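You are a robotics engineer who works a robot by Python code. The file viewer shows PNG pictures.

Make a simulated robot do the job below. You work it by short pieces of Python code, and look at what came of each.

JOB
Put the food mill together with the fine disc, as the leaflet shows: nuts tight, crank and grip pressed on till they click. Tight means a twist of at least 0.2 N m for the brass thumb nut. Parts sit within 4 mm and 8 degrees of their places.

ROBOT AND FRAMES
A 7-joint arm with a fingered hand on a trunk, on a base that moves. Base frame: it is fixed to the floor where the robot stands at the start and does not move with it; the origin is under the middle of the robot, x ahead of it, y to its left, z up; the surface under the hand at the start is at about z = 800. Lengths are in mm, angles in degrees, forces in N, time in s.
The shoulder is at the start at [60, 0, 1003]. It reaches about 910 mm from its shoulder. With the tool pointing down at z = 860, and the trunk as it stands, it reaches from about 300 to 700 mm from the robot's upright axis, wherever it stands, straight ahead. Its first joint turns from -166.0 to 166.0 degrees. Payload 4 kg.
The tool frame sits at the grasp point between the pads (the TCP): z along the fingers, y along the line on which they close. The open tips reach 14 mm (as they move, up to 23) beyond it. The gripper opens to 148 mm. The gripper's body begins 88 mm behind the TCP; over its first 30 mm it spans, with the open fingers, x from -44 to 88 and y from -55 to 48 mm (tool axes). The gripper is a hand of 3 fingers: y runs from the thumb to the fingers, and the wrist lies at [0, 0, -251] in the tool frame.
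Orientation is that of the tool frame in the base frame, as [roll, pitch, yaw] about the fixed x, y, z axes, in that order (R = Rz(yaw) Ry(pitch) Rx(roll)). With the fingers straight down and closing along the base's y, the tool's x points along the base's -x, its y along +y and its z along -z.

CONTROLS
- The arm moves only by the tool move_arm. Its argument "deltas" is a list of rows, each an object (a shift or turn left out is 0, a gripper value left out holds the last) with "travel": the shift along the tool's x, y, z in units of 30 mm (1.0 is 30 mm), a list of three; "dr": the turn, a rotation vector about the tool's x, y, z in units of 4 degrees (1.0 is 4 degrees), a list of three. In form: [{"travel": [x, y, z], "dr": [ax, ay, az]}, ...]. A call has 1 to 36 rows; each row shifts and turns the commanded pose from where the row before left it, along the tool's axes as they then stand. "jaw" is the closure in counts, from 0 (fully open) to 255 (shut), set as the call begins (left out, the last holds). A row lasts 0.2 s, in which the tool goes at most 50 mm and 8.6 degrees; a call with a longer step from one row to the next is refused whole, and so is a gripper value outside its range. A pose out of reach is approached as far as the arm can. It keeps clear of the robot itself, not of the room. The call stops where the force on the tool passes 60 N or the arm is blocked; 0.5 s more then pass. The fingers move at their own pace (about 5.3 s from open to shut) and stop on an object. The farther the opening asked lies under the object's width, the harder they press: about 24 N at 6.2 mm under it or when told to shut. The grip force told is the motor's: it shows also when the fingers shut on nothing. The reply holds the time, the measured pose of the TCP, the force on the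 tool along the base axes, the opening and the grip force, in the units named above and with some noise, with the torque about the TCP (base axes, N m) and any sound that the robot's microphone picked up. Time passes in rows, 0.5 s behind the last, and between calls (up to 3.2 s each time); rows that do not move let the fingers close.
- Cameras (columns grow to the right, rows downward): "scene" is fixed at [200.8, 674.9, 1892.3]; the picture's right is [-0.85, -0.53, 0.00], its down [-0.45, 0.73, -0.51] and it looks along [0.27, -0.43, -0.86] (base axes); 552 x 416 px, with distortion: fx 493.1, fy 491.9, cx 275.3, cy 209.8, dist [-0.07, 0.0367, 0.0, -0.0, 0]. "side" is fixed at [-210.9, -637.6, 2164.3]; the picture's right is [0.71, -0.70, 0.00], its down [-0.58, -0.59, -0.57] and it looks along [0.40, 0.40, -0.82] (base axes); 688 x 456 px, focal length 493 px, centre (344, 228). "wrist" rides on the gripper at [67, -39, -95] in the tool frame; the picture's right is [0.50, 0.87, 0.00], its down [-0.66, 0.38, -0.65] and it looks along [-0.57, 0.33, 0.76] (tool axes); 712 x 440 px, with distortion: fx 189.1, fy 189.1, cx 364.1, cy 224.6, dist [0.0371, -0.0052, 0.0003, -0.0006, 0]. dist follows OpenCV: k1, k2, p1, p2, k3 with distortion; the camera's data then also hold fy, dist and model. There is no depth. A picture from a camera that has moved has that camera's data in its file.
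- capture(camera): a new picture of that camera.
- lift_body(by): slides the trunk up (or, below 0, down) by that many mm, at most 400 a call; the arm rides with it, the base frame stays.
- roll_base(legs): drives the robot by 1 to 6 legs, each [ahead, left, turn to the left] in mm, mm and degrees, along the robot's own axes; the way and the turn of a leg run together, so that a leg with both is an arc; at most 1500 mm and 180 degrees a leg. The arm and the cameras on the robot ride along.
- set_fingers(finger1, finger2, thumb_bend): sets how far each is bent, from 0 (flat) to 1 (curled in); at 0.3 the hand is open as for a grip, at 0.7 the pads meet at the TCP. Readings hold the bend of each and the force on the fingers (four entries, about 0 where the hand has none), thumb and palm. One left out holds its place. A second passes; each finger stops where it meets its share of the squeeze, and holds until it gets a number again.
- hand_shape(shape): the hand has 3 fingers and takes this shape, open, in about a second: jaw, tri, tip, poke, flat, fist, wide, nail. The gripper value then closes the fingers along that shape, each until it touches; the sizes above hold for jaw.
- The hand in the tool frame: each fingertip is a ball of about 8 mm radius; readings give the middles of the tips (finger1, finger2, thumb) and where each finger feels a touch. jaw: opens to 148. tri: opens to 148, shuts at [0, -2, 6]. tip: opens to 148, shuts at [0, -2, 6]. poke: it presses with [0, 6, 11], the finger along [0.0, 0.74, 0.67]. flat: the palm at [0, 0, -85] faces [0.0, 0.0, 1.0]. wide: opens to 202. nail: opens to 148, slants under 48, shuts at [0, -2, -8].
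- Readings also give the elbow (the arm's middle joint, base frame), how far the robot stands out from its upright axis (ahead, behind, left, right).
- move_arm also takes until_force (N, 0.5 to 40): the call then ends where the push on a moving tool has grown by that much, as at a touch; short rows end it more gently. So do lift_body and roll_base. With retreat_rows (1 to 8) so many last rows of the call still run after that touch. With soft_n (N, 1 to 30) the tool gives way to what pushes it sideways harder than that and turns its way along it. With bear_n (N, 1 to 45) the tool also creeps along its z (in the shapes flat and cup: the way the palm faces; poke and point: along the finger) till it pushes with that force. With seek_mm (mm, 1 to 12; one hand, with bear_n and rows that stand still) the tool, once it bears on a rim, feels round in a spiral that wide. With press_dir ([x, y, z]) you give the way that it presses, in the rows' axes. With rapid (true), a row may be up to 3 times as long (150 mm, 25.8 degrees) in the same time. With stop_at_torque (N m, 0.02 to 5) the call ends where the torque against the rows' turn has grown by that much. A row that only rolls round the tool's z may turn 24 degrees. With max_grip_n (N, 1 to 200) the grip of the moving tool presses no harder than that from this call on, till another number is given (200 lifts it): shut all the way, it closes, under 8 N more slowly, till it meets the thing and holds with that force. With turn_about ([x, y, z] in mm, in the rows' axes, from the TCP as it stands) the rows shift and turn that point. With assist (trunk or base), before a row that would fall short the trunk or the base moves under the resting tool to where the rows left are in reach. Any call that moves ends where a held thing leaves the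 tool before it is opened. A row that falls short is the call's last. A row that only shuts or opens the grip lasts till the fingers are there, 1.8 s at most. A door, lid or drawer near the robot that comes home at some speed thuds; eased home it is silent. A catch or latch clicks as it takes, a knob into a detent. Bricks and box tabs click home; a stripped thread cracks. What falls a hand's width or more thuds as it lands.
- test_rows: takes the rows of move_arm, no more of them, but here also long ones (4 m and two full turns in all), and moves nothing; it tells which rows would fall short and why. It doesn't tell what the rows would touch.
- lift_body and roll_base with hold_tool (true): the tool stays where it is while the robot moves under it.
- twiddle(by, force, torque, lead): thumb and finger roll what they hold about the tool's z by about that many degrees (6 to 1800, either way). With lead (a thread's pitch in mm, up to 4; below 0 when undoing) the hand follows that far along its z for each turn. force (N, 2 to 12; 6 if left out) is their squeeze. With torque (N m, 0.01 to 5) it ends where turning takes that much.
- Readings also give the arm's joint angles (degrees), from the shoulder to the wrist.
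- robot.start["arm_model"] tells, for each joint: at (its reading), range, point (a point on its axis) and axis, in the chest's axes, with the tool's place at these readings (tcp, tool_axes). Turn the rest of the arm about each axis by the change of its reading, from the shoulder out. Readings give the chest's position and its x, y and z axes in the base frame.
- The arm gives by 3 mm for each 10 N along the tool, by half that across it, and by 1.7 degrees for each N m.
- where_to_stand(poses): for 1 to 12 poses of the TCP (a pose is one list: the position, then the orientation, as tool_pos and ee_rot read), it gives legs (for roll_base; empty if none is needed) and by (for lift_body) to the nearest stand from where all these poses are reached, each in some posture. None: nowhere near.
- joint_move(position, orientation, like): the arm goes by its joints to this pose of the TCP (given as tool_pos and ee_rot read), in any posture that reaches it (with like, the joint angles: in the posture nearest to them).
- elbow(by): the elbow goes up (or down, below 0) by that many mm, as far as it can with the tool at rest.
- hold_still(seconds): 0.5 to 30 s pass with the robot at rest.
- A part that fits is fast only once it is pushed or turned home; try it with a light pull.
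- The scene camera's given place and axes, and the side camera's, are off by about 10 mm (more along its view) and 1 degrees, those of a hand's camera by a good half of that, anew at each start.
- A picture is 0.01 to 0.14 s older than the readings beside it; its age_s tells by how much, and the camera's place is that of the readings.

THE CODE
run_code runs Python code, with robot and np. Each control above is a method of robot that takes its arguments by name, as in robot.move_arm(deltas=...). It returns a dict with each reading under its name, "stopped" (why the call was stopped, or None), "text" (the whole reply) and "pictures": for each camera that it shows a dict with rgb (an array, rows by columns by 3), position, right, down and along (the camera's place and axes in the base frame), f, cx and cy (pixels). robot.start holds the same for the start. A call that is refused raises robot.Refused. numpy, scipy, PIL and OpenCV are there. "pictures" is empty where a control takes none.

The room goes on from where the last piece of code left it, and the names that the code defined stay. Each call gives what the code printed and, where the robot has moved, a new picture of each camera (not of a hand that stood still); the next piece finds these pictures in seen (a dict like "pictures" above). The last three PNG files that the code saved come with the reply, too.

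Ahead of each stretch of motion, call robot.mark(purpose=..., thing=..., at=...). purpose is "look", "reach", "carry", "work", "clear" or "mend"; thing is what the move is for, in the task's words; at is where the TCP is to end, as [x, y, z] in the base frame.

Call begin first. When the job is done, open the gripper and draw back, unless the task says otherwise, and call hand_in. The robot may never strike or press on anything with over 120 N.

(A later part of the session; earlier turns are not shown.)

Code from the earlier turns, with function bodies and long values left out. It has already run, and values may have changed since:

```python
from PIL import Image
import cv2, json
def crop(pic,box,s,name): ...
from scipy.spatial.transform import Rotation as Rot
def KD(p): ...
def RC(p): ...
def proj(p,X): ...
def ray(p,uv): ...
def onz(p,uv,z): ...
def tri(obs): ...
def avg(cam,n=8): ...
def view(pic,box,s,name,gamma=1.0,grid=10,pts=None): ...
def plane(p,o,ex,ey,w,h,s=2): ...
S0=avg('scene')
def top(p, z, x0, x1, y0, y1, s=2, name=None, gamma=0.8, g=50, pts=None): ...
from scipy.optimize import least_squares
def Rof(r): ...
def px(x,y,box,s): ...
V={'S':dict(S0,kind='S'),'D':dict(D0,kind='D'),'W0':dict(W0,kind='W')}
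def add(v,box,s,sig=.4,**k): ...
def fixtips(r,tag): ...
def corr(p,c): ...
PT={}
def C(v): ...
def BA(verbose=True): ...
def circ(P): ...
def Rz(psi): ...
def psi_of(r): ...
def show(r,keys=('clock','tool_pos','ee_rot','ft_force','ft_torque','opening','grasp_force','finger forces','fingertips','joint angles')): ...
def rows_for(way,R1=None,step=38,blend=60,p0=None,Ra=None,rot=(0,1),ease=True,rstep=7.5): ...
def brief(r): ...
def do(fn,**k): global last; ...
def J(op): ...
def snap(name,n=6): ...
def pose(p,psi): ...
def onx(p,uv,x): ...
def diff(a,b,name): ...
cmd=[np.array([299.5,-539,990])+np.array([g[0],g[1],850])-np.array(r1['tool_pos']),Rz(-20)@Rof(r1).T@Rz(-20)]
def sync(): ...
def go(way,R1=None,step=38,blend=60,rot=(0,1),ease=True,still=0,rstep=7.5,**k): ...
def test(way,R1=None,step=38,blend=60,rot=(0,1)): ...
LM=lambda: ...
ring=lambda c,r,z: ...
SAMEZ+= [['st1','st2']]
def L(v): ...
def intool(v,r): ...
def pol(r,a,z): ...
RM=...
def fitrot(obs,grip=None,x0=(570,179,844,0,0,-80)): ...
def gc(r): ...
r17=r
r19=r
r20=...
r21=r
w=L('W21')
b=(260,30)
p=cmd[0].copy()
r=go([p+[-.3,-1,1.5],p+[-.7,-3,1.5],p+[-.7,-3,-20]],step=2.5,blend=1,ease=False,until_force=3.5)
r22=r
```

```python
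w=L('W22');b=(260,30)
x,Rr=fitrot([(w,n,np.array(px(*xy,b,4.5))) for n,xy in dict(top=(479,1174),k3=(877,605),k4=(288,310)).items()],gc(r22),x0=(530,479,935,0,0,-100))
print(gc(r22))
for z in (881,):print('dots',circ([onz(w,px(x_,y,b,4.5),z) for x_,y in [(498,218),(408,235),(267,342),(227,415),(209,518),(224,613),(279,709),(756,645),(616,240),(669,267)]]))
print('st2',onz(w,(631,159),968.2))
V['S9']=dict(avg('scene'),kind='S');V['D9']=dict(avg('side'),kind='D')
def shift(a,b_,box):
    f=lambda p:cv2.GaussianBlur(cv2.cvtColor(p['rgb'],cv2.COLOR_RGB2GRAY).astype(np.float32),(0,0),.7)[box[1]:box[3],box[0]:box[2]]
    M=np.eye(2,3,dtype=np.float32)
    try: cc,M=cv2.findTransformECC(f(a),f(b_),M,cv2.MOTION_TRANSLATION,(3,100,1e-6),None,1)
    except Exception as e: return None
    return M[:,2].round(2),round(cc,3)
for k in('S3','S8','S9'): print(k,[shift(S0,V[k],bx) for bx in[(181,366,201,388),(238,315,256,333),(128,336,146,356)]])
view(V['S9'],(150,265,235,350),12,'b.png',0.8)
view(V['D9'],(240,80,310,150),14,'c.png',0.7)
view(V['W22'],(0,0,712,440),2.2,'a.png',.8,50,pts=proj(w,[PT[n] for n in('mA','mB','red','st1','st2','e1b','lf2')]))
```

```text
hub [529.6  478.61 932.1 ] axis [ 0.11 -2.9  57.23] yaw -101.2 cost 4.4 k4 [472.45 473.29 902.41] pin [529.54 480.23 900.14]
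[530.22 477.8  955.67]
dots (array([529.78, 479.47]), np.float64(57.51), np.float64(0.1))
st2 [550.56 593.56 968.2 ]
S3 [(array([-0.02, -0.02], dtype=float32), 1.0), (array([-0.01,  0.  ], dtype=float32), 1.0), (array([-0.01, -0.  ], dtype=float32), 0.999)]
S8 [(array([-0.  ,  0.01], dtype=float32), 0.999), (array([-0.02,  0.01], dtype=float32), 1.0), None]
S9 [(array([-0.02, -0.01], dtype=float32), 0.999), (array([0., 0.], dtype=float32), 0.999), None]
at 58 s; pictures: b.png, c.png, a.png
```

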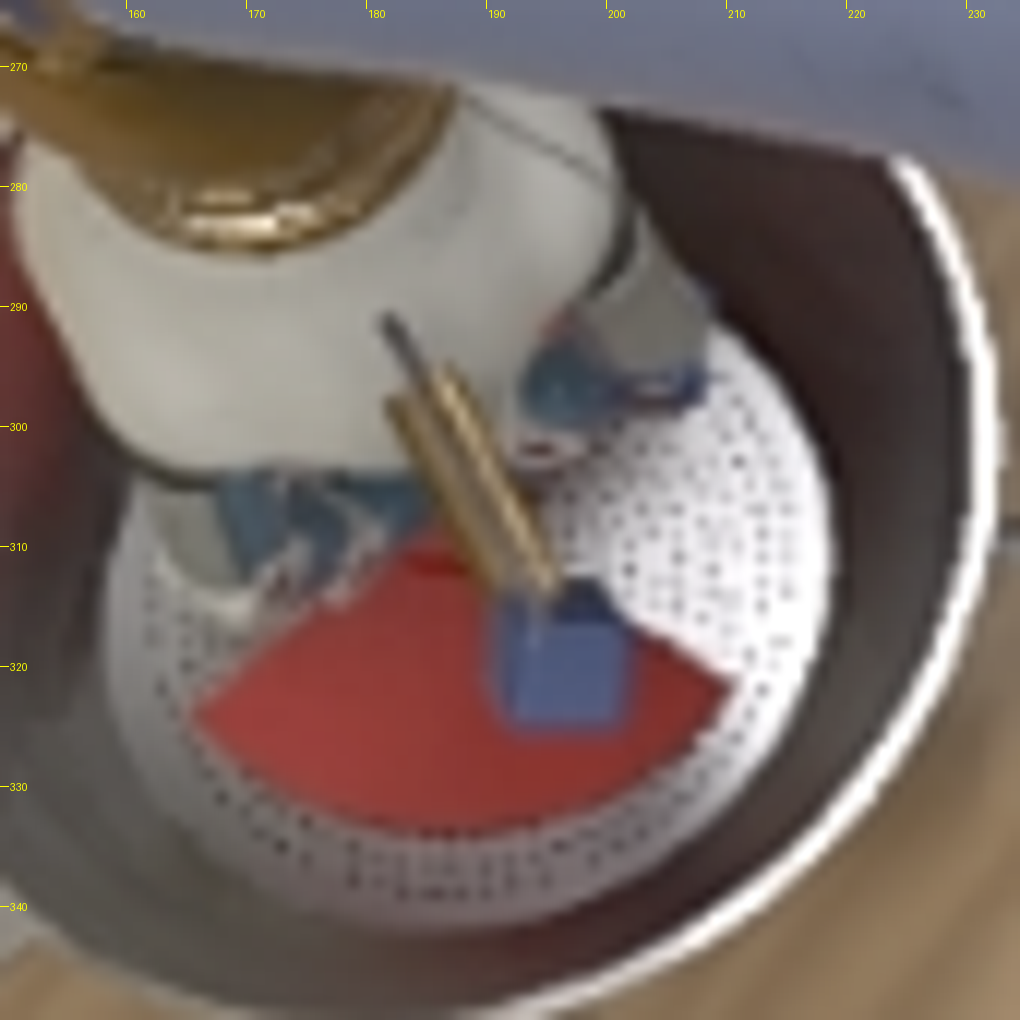

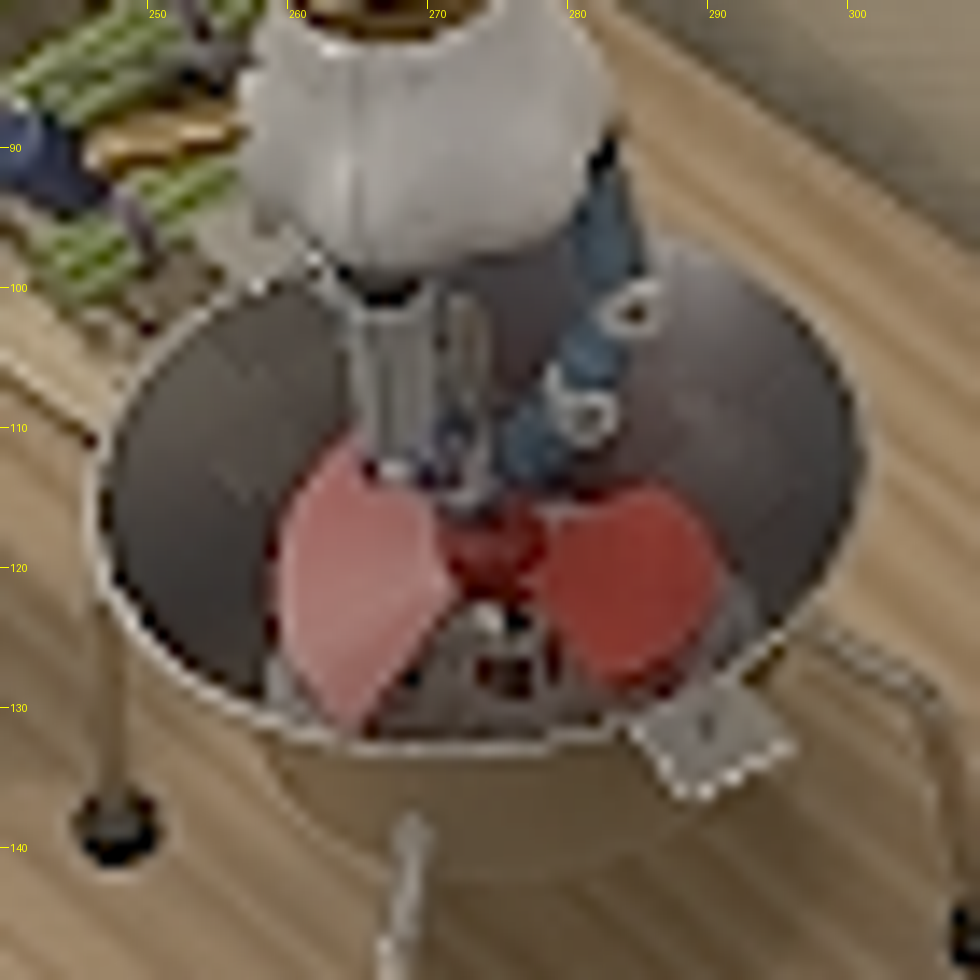

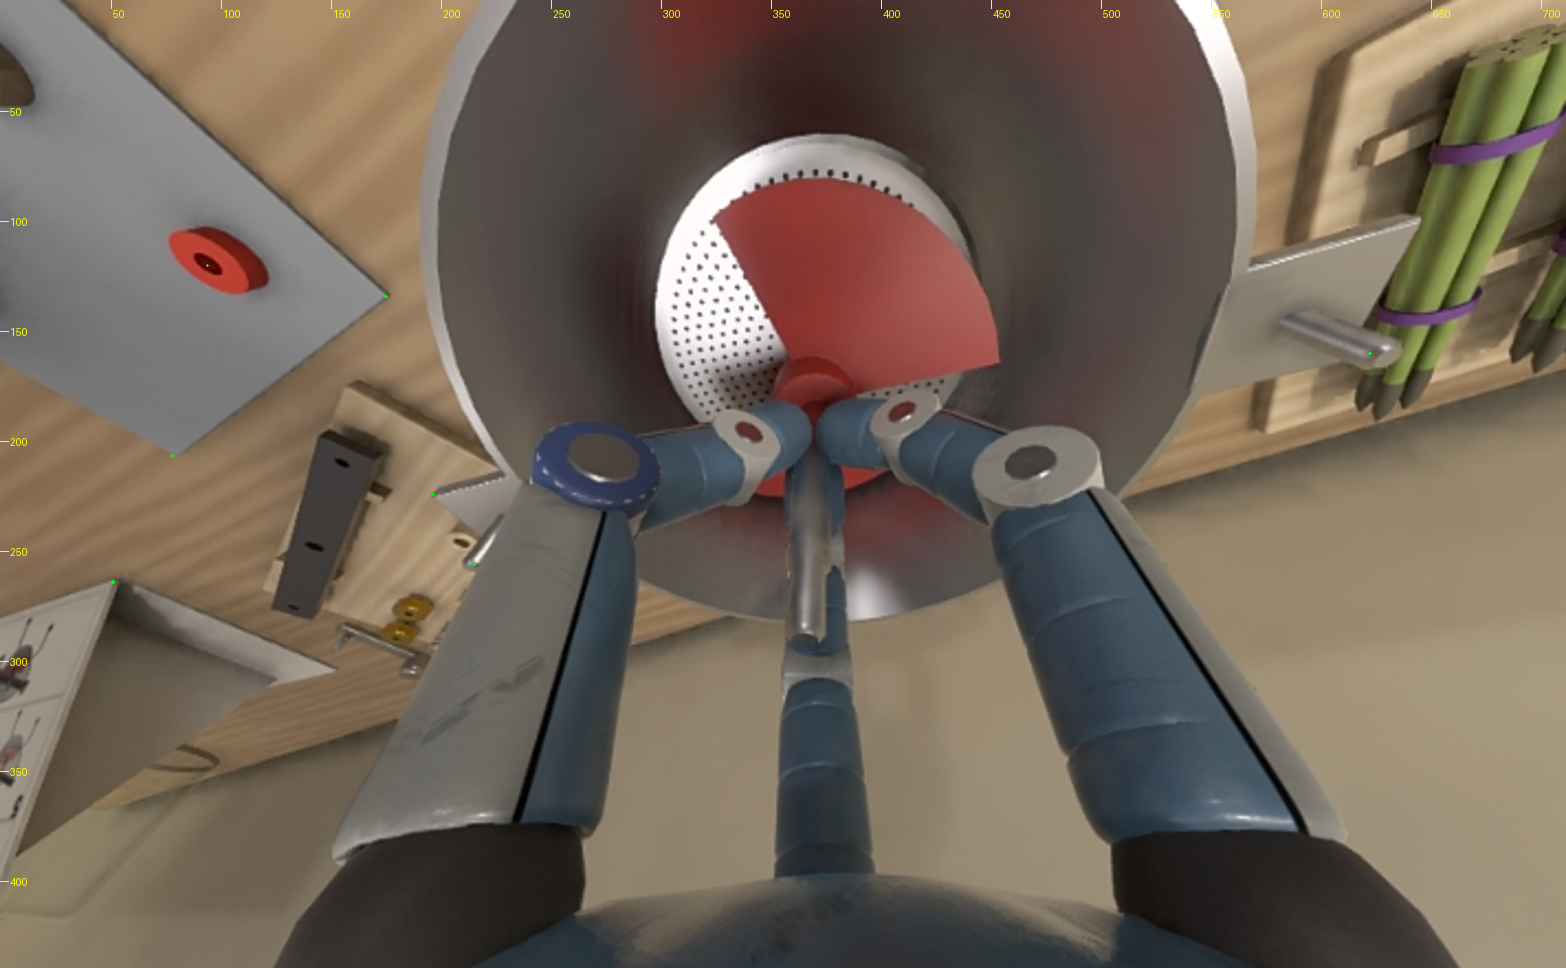

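```python
def fitrot2(obs,zh,x0):
    def T(x): return (Rot.from_rotvec(np.radians([x[3],x[4],0]))*Rot.from_euler('z',x[5],degrees=True)).as_matrix()
    def f(x):
        R=T(x); r=[]
        for p,n,uv in obs:
            if n in RM: r.append((proj(p,x[:3]+R@RM[n])[0]-uv)/.4)
            elif n=='hubedge':
                q=proj(p,x[:3]+np.array([pol(RH,a,0) for a in range(360)])@R.T); r.append([(q[:,1].min()-uv[1])/.3])
            elif n=='rimtop':
                q=proj(p,x[:3]+np.array([pol(57.5,180+a,-6-23.5*a/108) for a in range(109)])@R.T); r.append([(q[:,1].min()+DT-uv[1])/.3])
            elif n=='rimbot':
                q=proj(p,x[:3]+np.array([pol(57.5,a,-6-23.5*a/108) for a in range(109)])@R.T); r.append([(q[:,1].max()+DB-uv[1])/.3])
        r.append([(x[2]-zh)/.6])
        return np.concatenate(r)
    s=least_squares(f,np.array(x0,float)); R=T(s.x)
    print('hub',s.x[:3],'axis',R[:2,2]*57.3,'yaw %.1f'%s.x[5],'pin',s.x[:3]+R@[0,0,-34],'res',s.fun.round(1)); return s.x,R
RH=13;DT=0;DB=0;b=(260,30)
O=lambda v,d_:[(L(v),n,np.array(px(*xy,b,4.5))) for n,xy in d_.items()]
D17=dict(top=(523,1119),k3=(869,574),k4=(284,308),hubedge=(0,613),rimtop=(0,221),rimbot=(0,876))
D19=dict(top=(482,1168),k3=(876,597),k4=(282,314),hubedge=(0,631),rimtop=(0,229),rimbot=(0,880))
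D20=dict(top=(482,1163),k3=(873,598),k4=(282,319),hubedge=(0,629),rimtop=(0,236),rimbot=(0,887))
D21=dict(top=(468,1166),k3=(879,607),k4=(293,316),hubedge=(0,632),rimtop=(0,238),rimbot=(0,886))
D22=dict(top=(479,1174),k3=(877,605),k4=(288,310),hubedge=(0,630),rimtop=(0,229),rimbot=(0,882))
for v,d_,rr,y0 in(('W17',D17,None,-78),('W19',D19,r19,-78),('W20',D20,r20,-100),('W21',D21,r21,-100),('W22',D22,r22,-100)):
    p=(rr or r17)['tool_pos']; zh=p[2]-29.4 if rr else 843.7
    print(v,p,end=' ');fitrot2(O(v,d_),zh,(p[0],p[1],zh,0,0,y0))
s=C('S');print(onz(s,px(190,718,(150,265),12),928),onz(s,px(739,689,(150,265),12),902),onz(s,px(478,460,(120,245),7),897))
```

```text
W17 [567.4, 156.7, 875.9] hub [566.08 156.53 844.23] axis [-0.1 -0.1] yaw -78.3 pin [566.13 156.59 810.23] res [-0.1  0.8 -1.3 -1.7  1.4 -0.8 -0.7  1.   0.3  0.9]
W19 [566.7, 155.6, 883.2] hub [566.91 155.1  854.51] axis [ 1.47 -2.32] yaw -78.3 pin [566.04 156.48 820.55] res [-0.2  1.3 -1.9 -2.3  2.1 -1.  -1.3  1.5  0.2  1.2]
W20 [530.2, 478.6, 985.1] hub [529.36 476.13 955.63] axis [-0.91 -1.91] yaw -100.4 pin [529.89 477.26 921.66] res [-0.1  0.6 -1.7 -2.   1.9 -0.8  0.8  0.   0.7 -0.1]
W21 [529.0, 481.8, 960.5] hub [531.42 481.75 931.8 ] axis [-1.21 -3.21] yaw -101.0 pin [532.14 483.65 897.86] res [-0.1  0.7 -1.9 -1.9  2.1 -0.3  0.2  0.1  0.2  1.2]
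W22 [530.3, 478.9, 960.7] hub [529.21 478.67 932.32] axis [ 0.04 -2.81] yaw -101.3 pin [529.19 480.33 898.36] res [-0.2  0.5 -1.4 -2.3  1.7 -1.3  0.3  1.2  0.   1.7]
[540.13 534.46 928.  ] [471.69 473.63 902.  ] [530.17 479.04 897.  ]
at 58 s; pictures: none, as the robot has not moved
```

```python
r=do(robot.move_arm,deltas=[{}]*10,bear_n=2,seek_mm=4,max_grip_n=18,jaw=255); sync()
snap('W23'); r23=r
view(V['W23'],(260,30,500,310),4.5,'a.png',.8,pts=proj(L('W23'),[[530,480,897],[530,480,917],[530,480,997]]))
```

```text
t 71.3 pos [530.9, 476.5, 943.1] rot [179.9, -0.3, 123.1] F [-0.3, 0.5, -1.3] T [0.01, 0.02, -0.01] open 8.5 g 18.0 ff [15.0, 15.3, 0.1, 0.0, 18.1, 0.1] stop stopped in row 10: it sank and bears again, or is held from two sides; the commanded pose is now the measured one
    mean force: [0.05, 0.1, -0.71] | fingertips: [[8.0, 4.0, 5.6], [-8.2, 5.0, 5.5], [-0.7, -10.0, 4.2]] | touch: [[4.2, 1.9, 5.1], [-4.9, 1.9, 5.7], [0.1, -6.1, 4.3]] | joint angles: [-48.6, 46.1, -33.4, 85.5, 28.6, 57.0, -25.4] | joints allow a turn about the tool's z of: [220.0, -200.0] | the tool went since the first touch: [2.2, -2.0, -17.7] | stopped in row 10: it sank and bears again, or is held from two sides; the commanded pose is now the measured one
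at 71 s; pictures: scene, wrist, side, a.png
```

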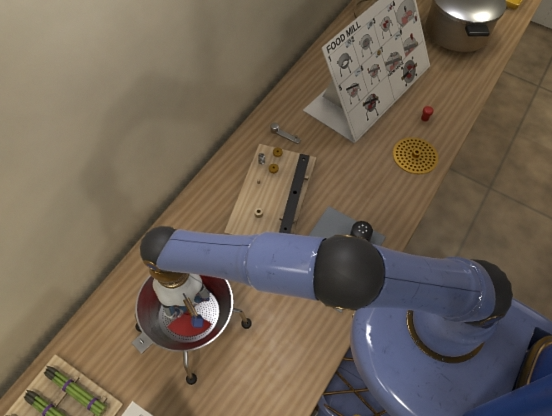

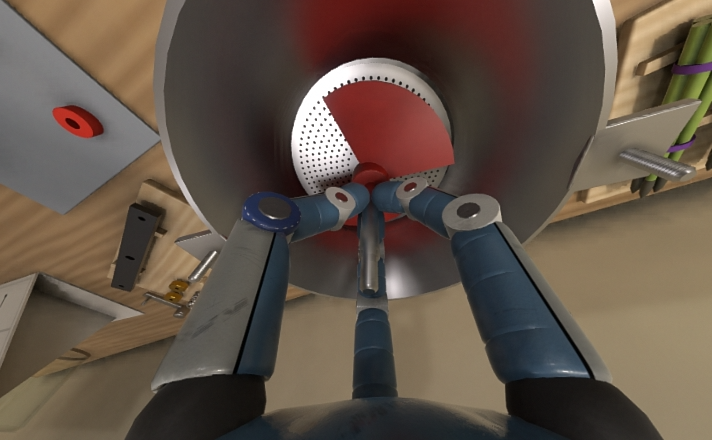

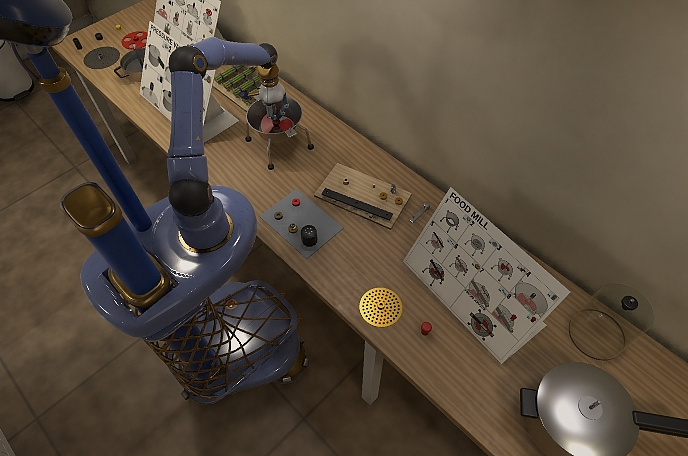

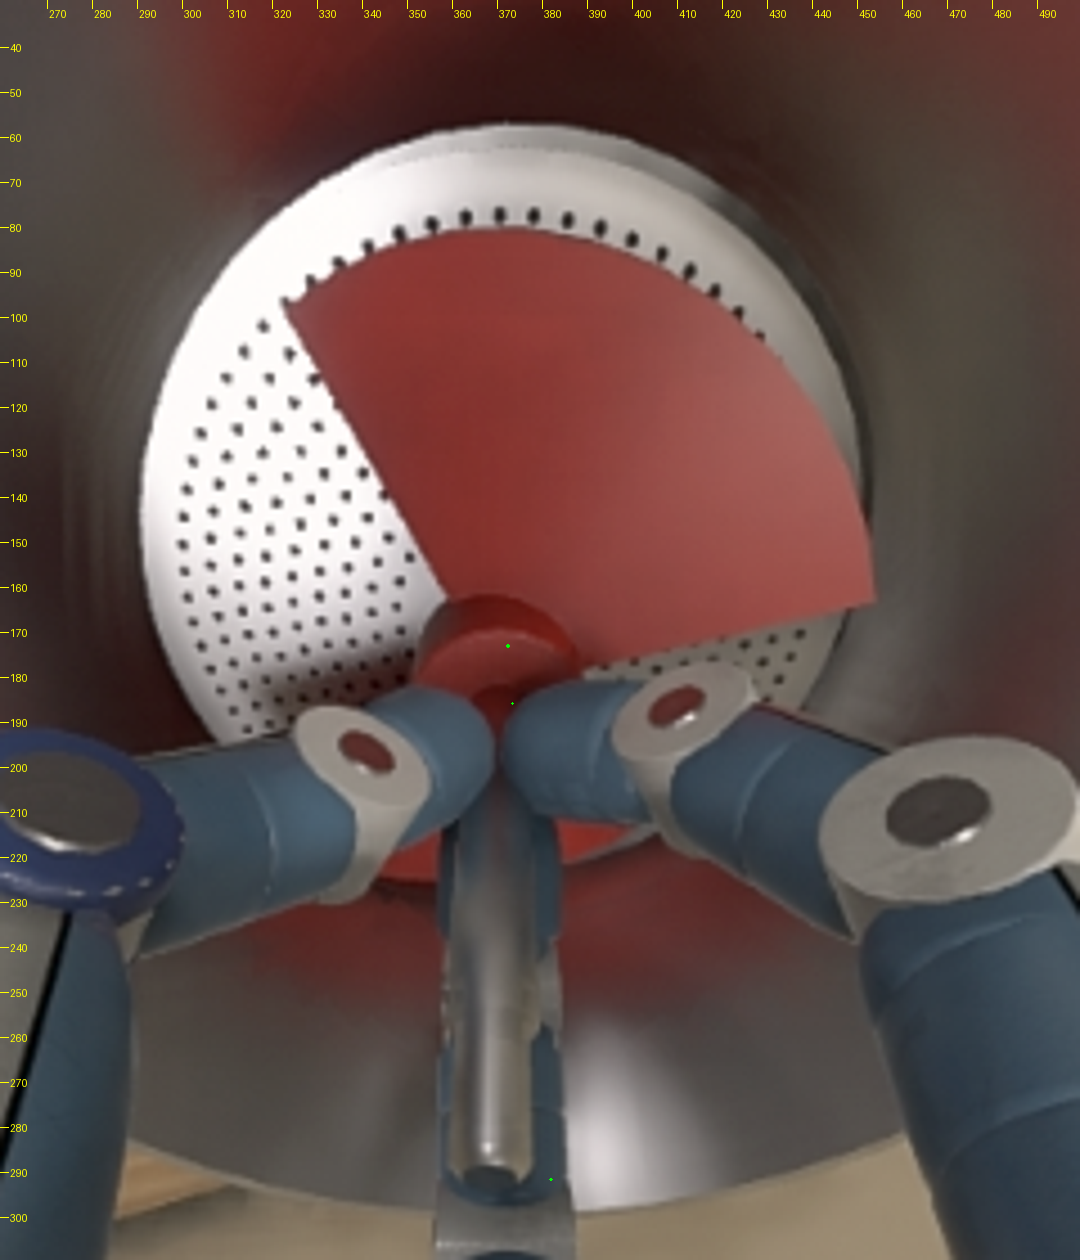

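```python
robot.mark(purpose='clear',thing='blade with shaft',at=[530,479,1030])
r=do(robot.move_arm,deltas=[{}]*4,jaw=J(36))
snap('W24'); r24=r
if max(r['finger forces'])<.5:
    r=go([[530,479,1030]],Rz(-45),step=28)
    snap('W25'); r25=r
    view(V['W25'],(260,30,500,310),4.5,'a.png',.8,pts=proj(L('W25'),[[530,479.5,914],[530,479.5,994]]))
view(V['W24'],(260,30,500,310),4.5,'b.png',.8,pts=proj(L('W24'),[[530,479.5,914],[530,479.5,994]]))
a=view(V['S9'],(235,135,325,225),9,'c.png',.8);b_=view(V['D9'],(315,160,425,235),10,'c.png',.8)
im=Image.new('RGB',(1910,810));im.paste(a,(0,0));im.paste(b_,(810,0));im.save('c.png')
```

```text
t 73.2 pos [531.0, 476.7, 942.8] rot [179.9, -0.3, 123.1] F [0.0, -0.3, 0.8] T [0.01, 0.0, 0.01] open 36.1 g 0.0 ff [0.0, 0.0, 0.1, 0.1, 0.0, 0.0] stop None
    mean force: [0.08, -0.22, 0.09] | fingertips: [[21.6, 13.5, 6.5], [-21.5, 12.2, 6.0], [0.0, -25.1, 4.8]] | joint angles: [-48.6, 46.2, -33.3, 85.4, 28.6, 57.0, -25.4] | joints allow a turn about the tool's z of: [220.0, -200.0]
t 74.8 pos [530.6, 479.1, 1029.9] rot [179.9, 0.1, 135.0] F [-0.4, -0.4, -0.2] T [-0.03, 0.02, -0.02] open 36.1 g 0.1 ff [0.0, 0.0, 0.0, 0.0, 0.0, 0.0] stop None
    fingertips: [[21.6, 13.5, 6.5], [-21.5, 12.2, 6.0], [0.0, -25.1, 4.8]] | joint angles: [-48.4, 38.6, -32.8, 80.8, 21.5, 66.8, -31.9] | joints allow a turn about the tool's z of: [230.0, -190.0]
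at 75 s; pictures: scene, wrist, side, a.png, b.png, c.png
```

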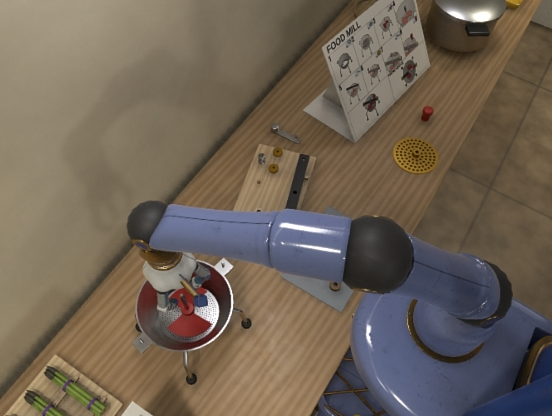

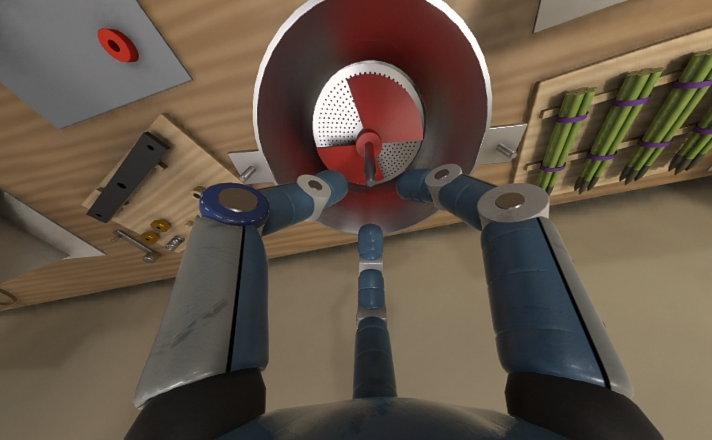

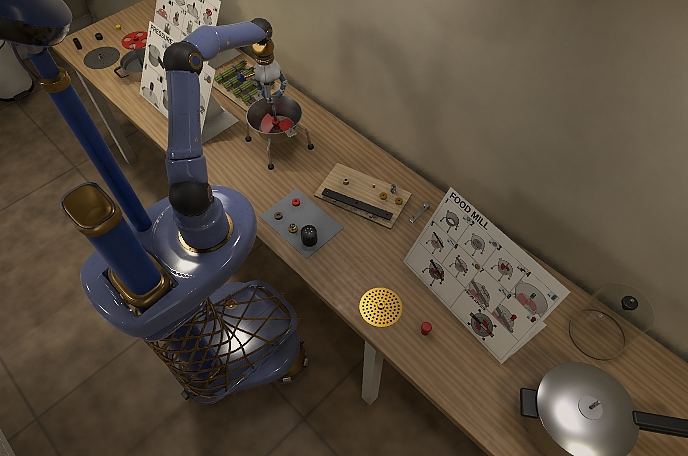

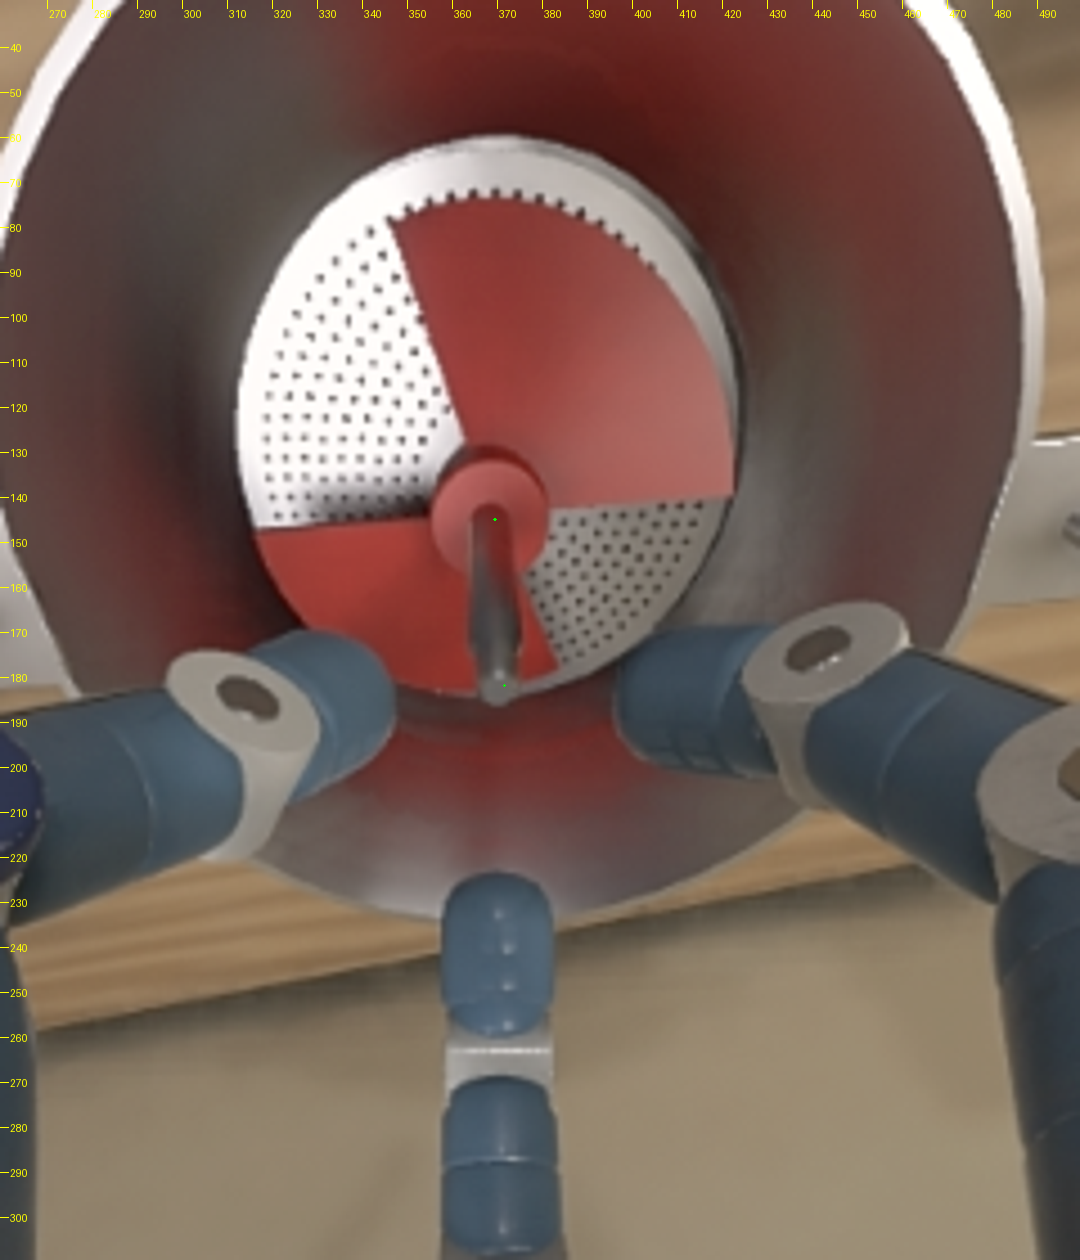

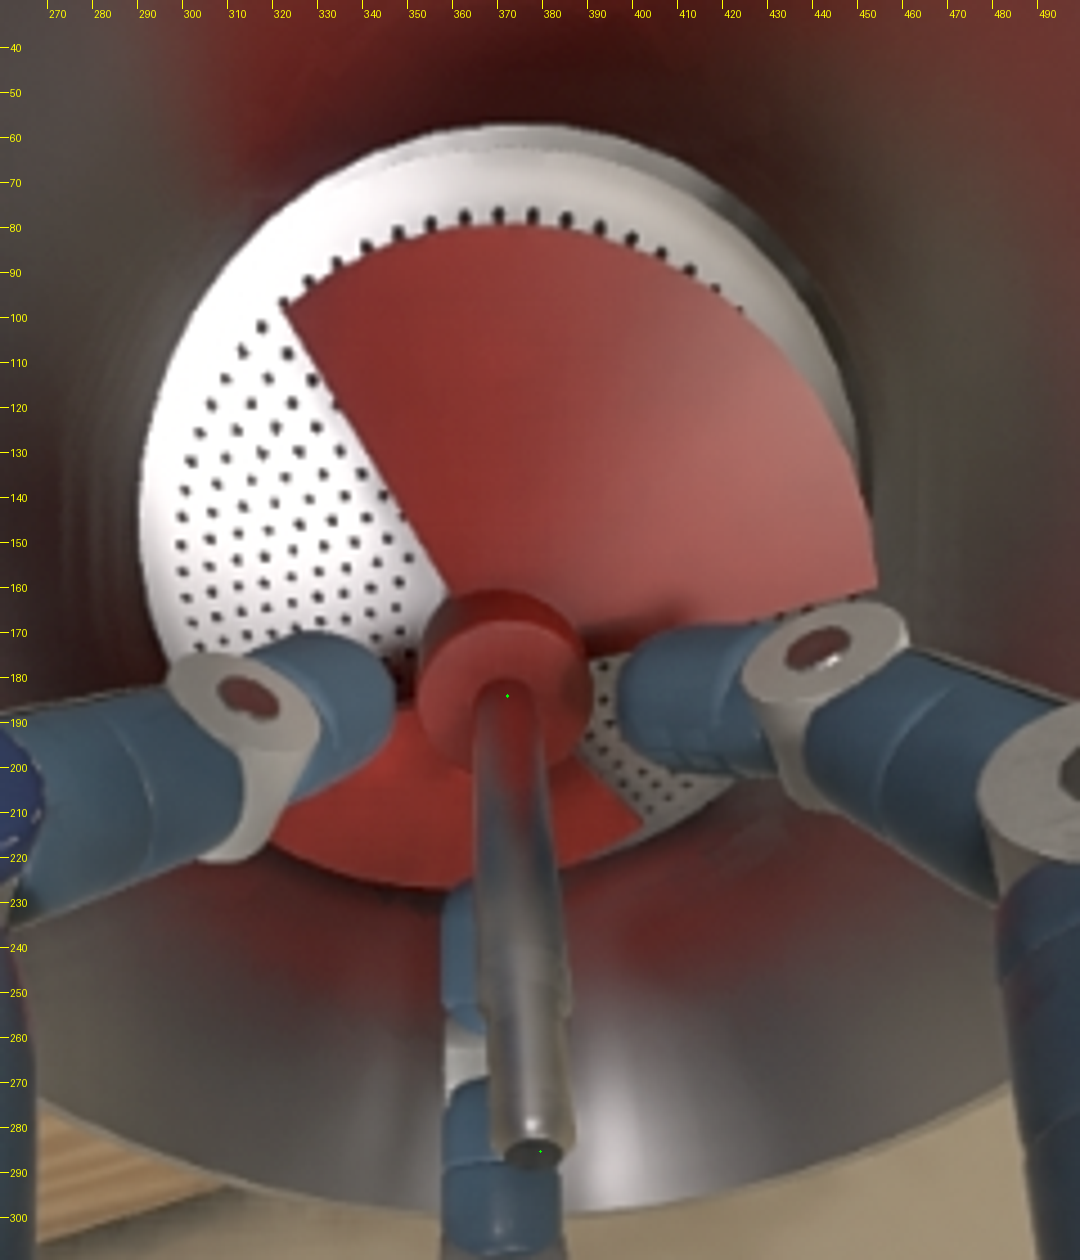

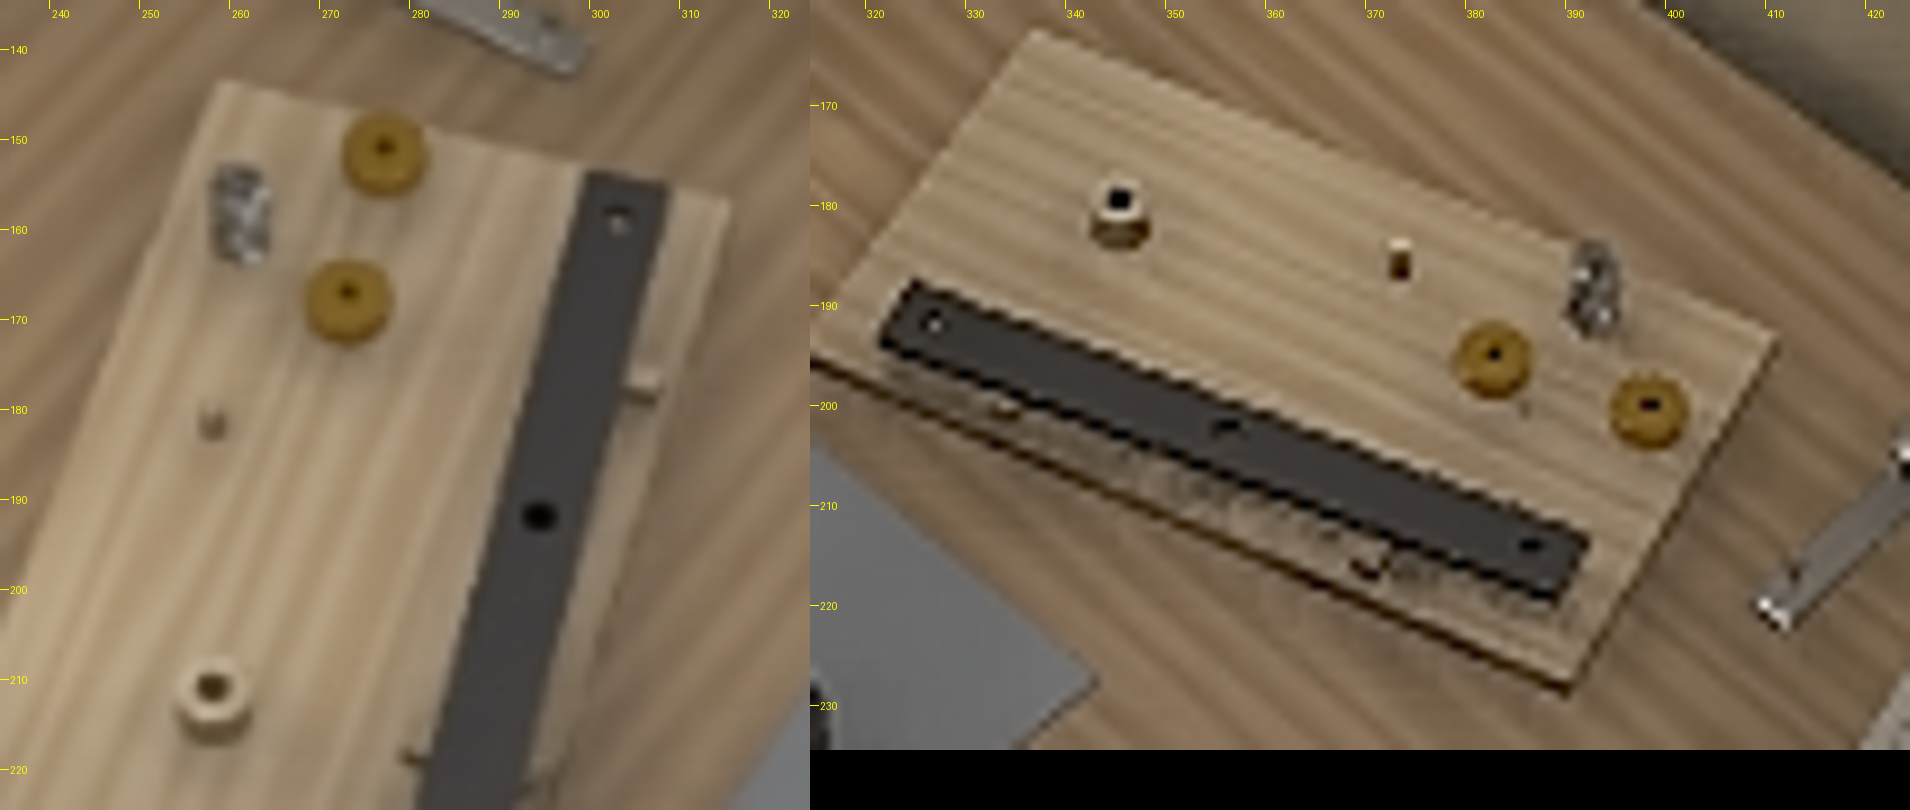

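```python
add('S9',(235,135),9,n1=(385,147),n2=(348,291),sp=(238,180),g1=(619,218),g2=(539,515),stand=(212,687))
add('D9',(315,160),10,n1=(1650-810,404),n2=(1494-810,353),sp=(1595-810,262),g1=(1531-810,546),g2=(1228-810,429),stand=(1120-810,199),g3=(934-810,321))
add('S7',(200,115),8,g3=(684,910))
add('W17',(0,0),1,.8,g3=(372.5,6.5),g2=(208.5,113),g1=(105.5,178.5))
add('W24',(260,30),4.5,.5,top=(533,1154),rh2=(506,694));add('W25',(260,30),4.5,.5,top=(499,692),rh2=(490,519))
add('W22',(0,0),2.2,1.,st2=(1390,352),mB=(388,296),mA=(177,455),e1b=(433,493),red=(208,265))
add('W20',(0,0),2.2,1.,st2=(1287,311),mB=(421,284),mA=(216,435),e1b=(481,452),red=(259,252))
SAMEZ+=[['n1','n2','nut1'],['g1','g2','g3','h3'],['sp','spr']]
BA(['n1','n2','sp','g1','g2','g3','stand','top','rh2','st1','st2','e1a'])
sp=PT['sp']
robot.mark(purpose='reach',thing='spring',at=[sp[0],sp[1],836])
test([[560,330,1030],[sp[0]-10,sp[1]+30,960],[sp[0],sp[1],885]],Rz(-30),step=42,blend=100)
```

```text
cost 62.75694654167437 263
S [  0.51  -5.9  -23.69   0.    -0.33   1.1 ] [2.61 2.73 1.93 0.13 0.12 0.08]
D [-1.24  3.26 -3.13  0.45  0.39 -0.55] [3.85 4.39 2.05 0.15 0.14 0.08]
W [-3.52  5.71  9.53  0.17  0.27 -0.22] [0.37 0.63 0.82 0.09 0.06 0.06]
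e1a [523.3 353.  947.9] [0.5 0.5 1. ] W0:0.2 S:0.2 D1:0.2 W6:0.4 W9:0.4 W10:0.3
st1 [511.2 370.2 968.5] [0.5 0.5 1. ] W0:0.5 S:0.3 W6:0.1 W9:0.4 W10:1.0
st2 [549.9 591.3 968.6] [0.7 0.6 1.1] W6:2.3 S:0.2 W9:0.3 W22:1.7 W20:0.8
n1 [629.4 -34.7 823.9] [1.1 1.1 1.3] S9:0.1 D9:0.1
n2 [608.9  17.8 823.9] [1.1 1.1 1.3] S9:0.2 D9:0.2
sp [652.2  11.8 841.3] [1.2 1.1 1.7] S9:0.1 D9:0.2
g1 [553.6 -48.4 829.1] [0.7 0.9 1.1] S9:0.3 D9:0.1 W17:0.4
g2 [517.   57.  829.1] [0.6 0.7 1.1] S9:0.2 D9:0.3 W17:0.3
stand [565.4 156.8 826.9] [1.2 1.  2.1] S9:0.0 D9:0.1
g3 [481.6 162.7 829. ] [0.6 0.5 1.1] D9:0.3 S7:0.6 W17:0.3
top [531.7 477.9 992.8] [0.9 0.6 1.2] W24:0.1 W25:0.2
rh2 [531.6 478.1 909.8] [1.7 0.8 3.9] W24:0.2 W25:0.4
15 every row is in reach
fingertips at the last pose, as now bent (base frame): [[640.0, 35.0, 879.0], [678.0, 13.0, 879.0], [640.0, -9.0, 880.0]]
at 75 s; pictures: scene, wrist, side
```

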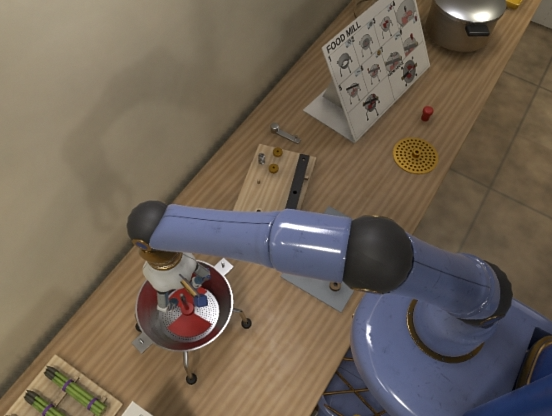

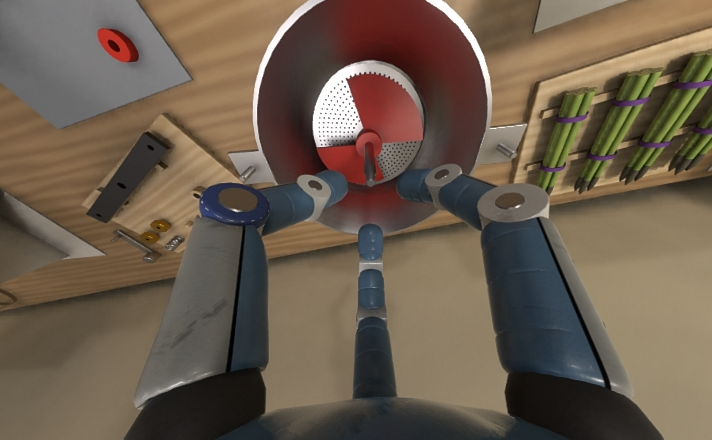

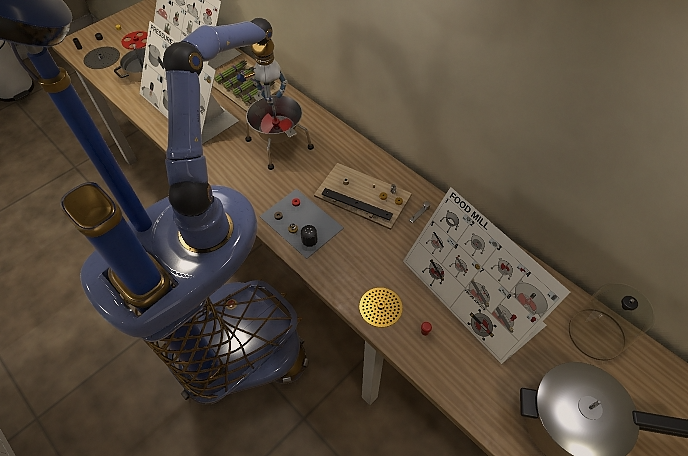

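```python
r=go([[560,330,1030],[sp[0]-10,sp[1]+30,960],[sp[0],sp[1],880]],Rz(-30),step=42,blend=100)
snap('W26'); r26=r; V['S10']=dict(avg('scene'),kind='S');V['D10']=dict(avg('side'),kind='D')
NEW=lambda:[PT[n] for n in('n1','n2','sp','g1','g2','g3','stand','crk','top','st1','st2','mA','mB','red','e1a','e1b','lf2')]
view(V['W26'],(100,0,560,300),3.4,'a.png',.8,20,pts=proj(L('W26'),NEW()))
view(V['S10'],(120,245,270,395),7,'c.png',0.8,pts=proj(C('S'),[PT['top'],[530,479.5,914]]))
```

```text
t 78.3 pos [654.3, 13.1, 880.1] rot [180.0, 0.1, 150.1] F [-1.0, 0.6, 0.3] T [-0.02, 0.02, 0.0] open 36.1 g 0.1 ff [0.0, 0.0, 0.1, 0.1, 0.0, 0.0] stop None
    fingertips: [[21.6, 13.5, 6.5], [-21.5, 12.2, 6.0], [0.0, -25.1, 4.8]] | joint angles: [10.4, 69.2, -26.6, 47.4, 26.8, 68.0, -91.1] | joints allow a turn about the tool's z of: [270.0, -90.0]
at 78 s; pictures: scene, wrist, side, a.png, c.png
```

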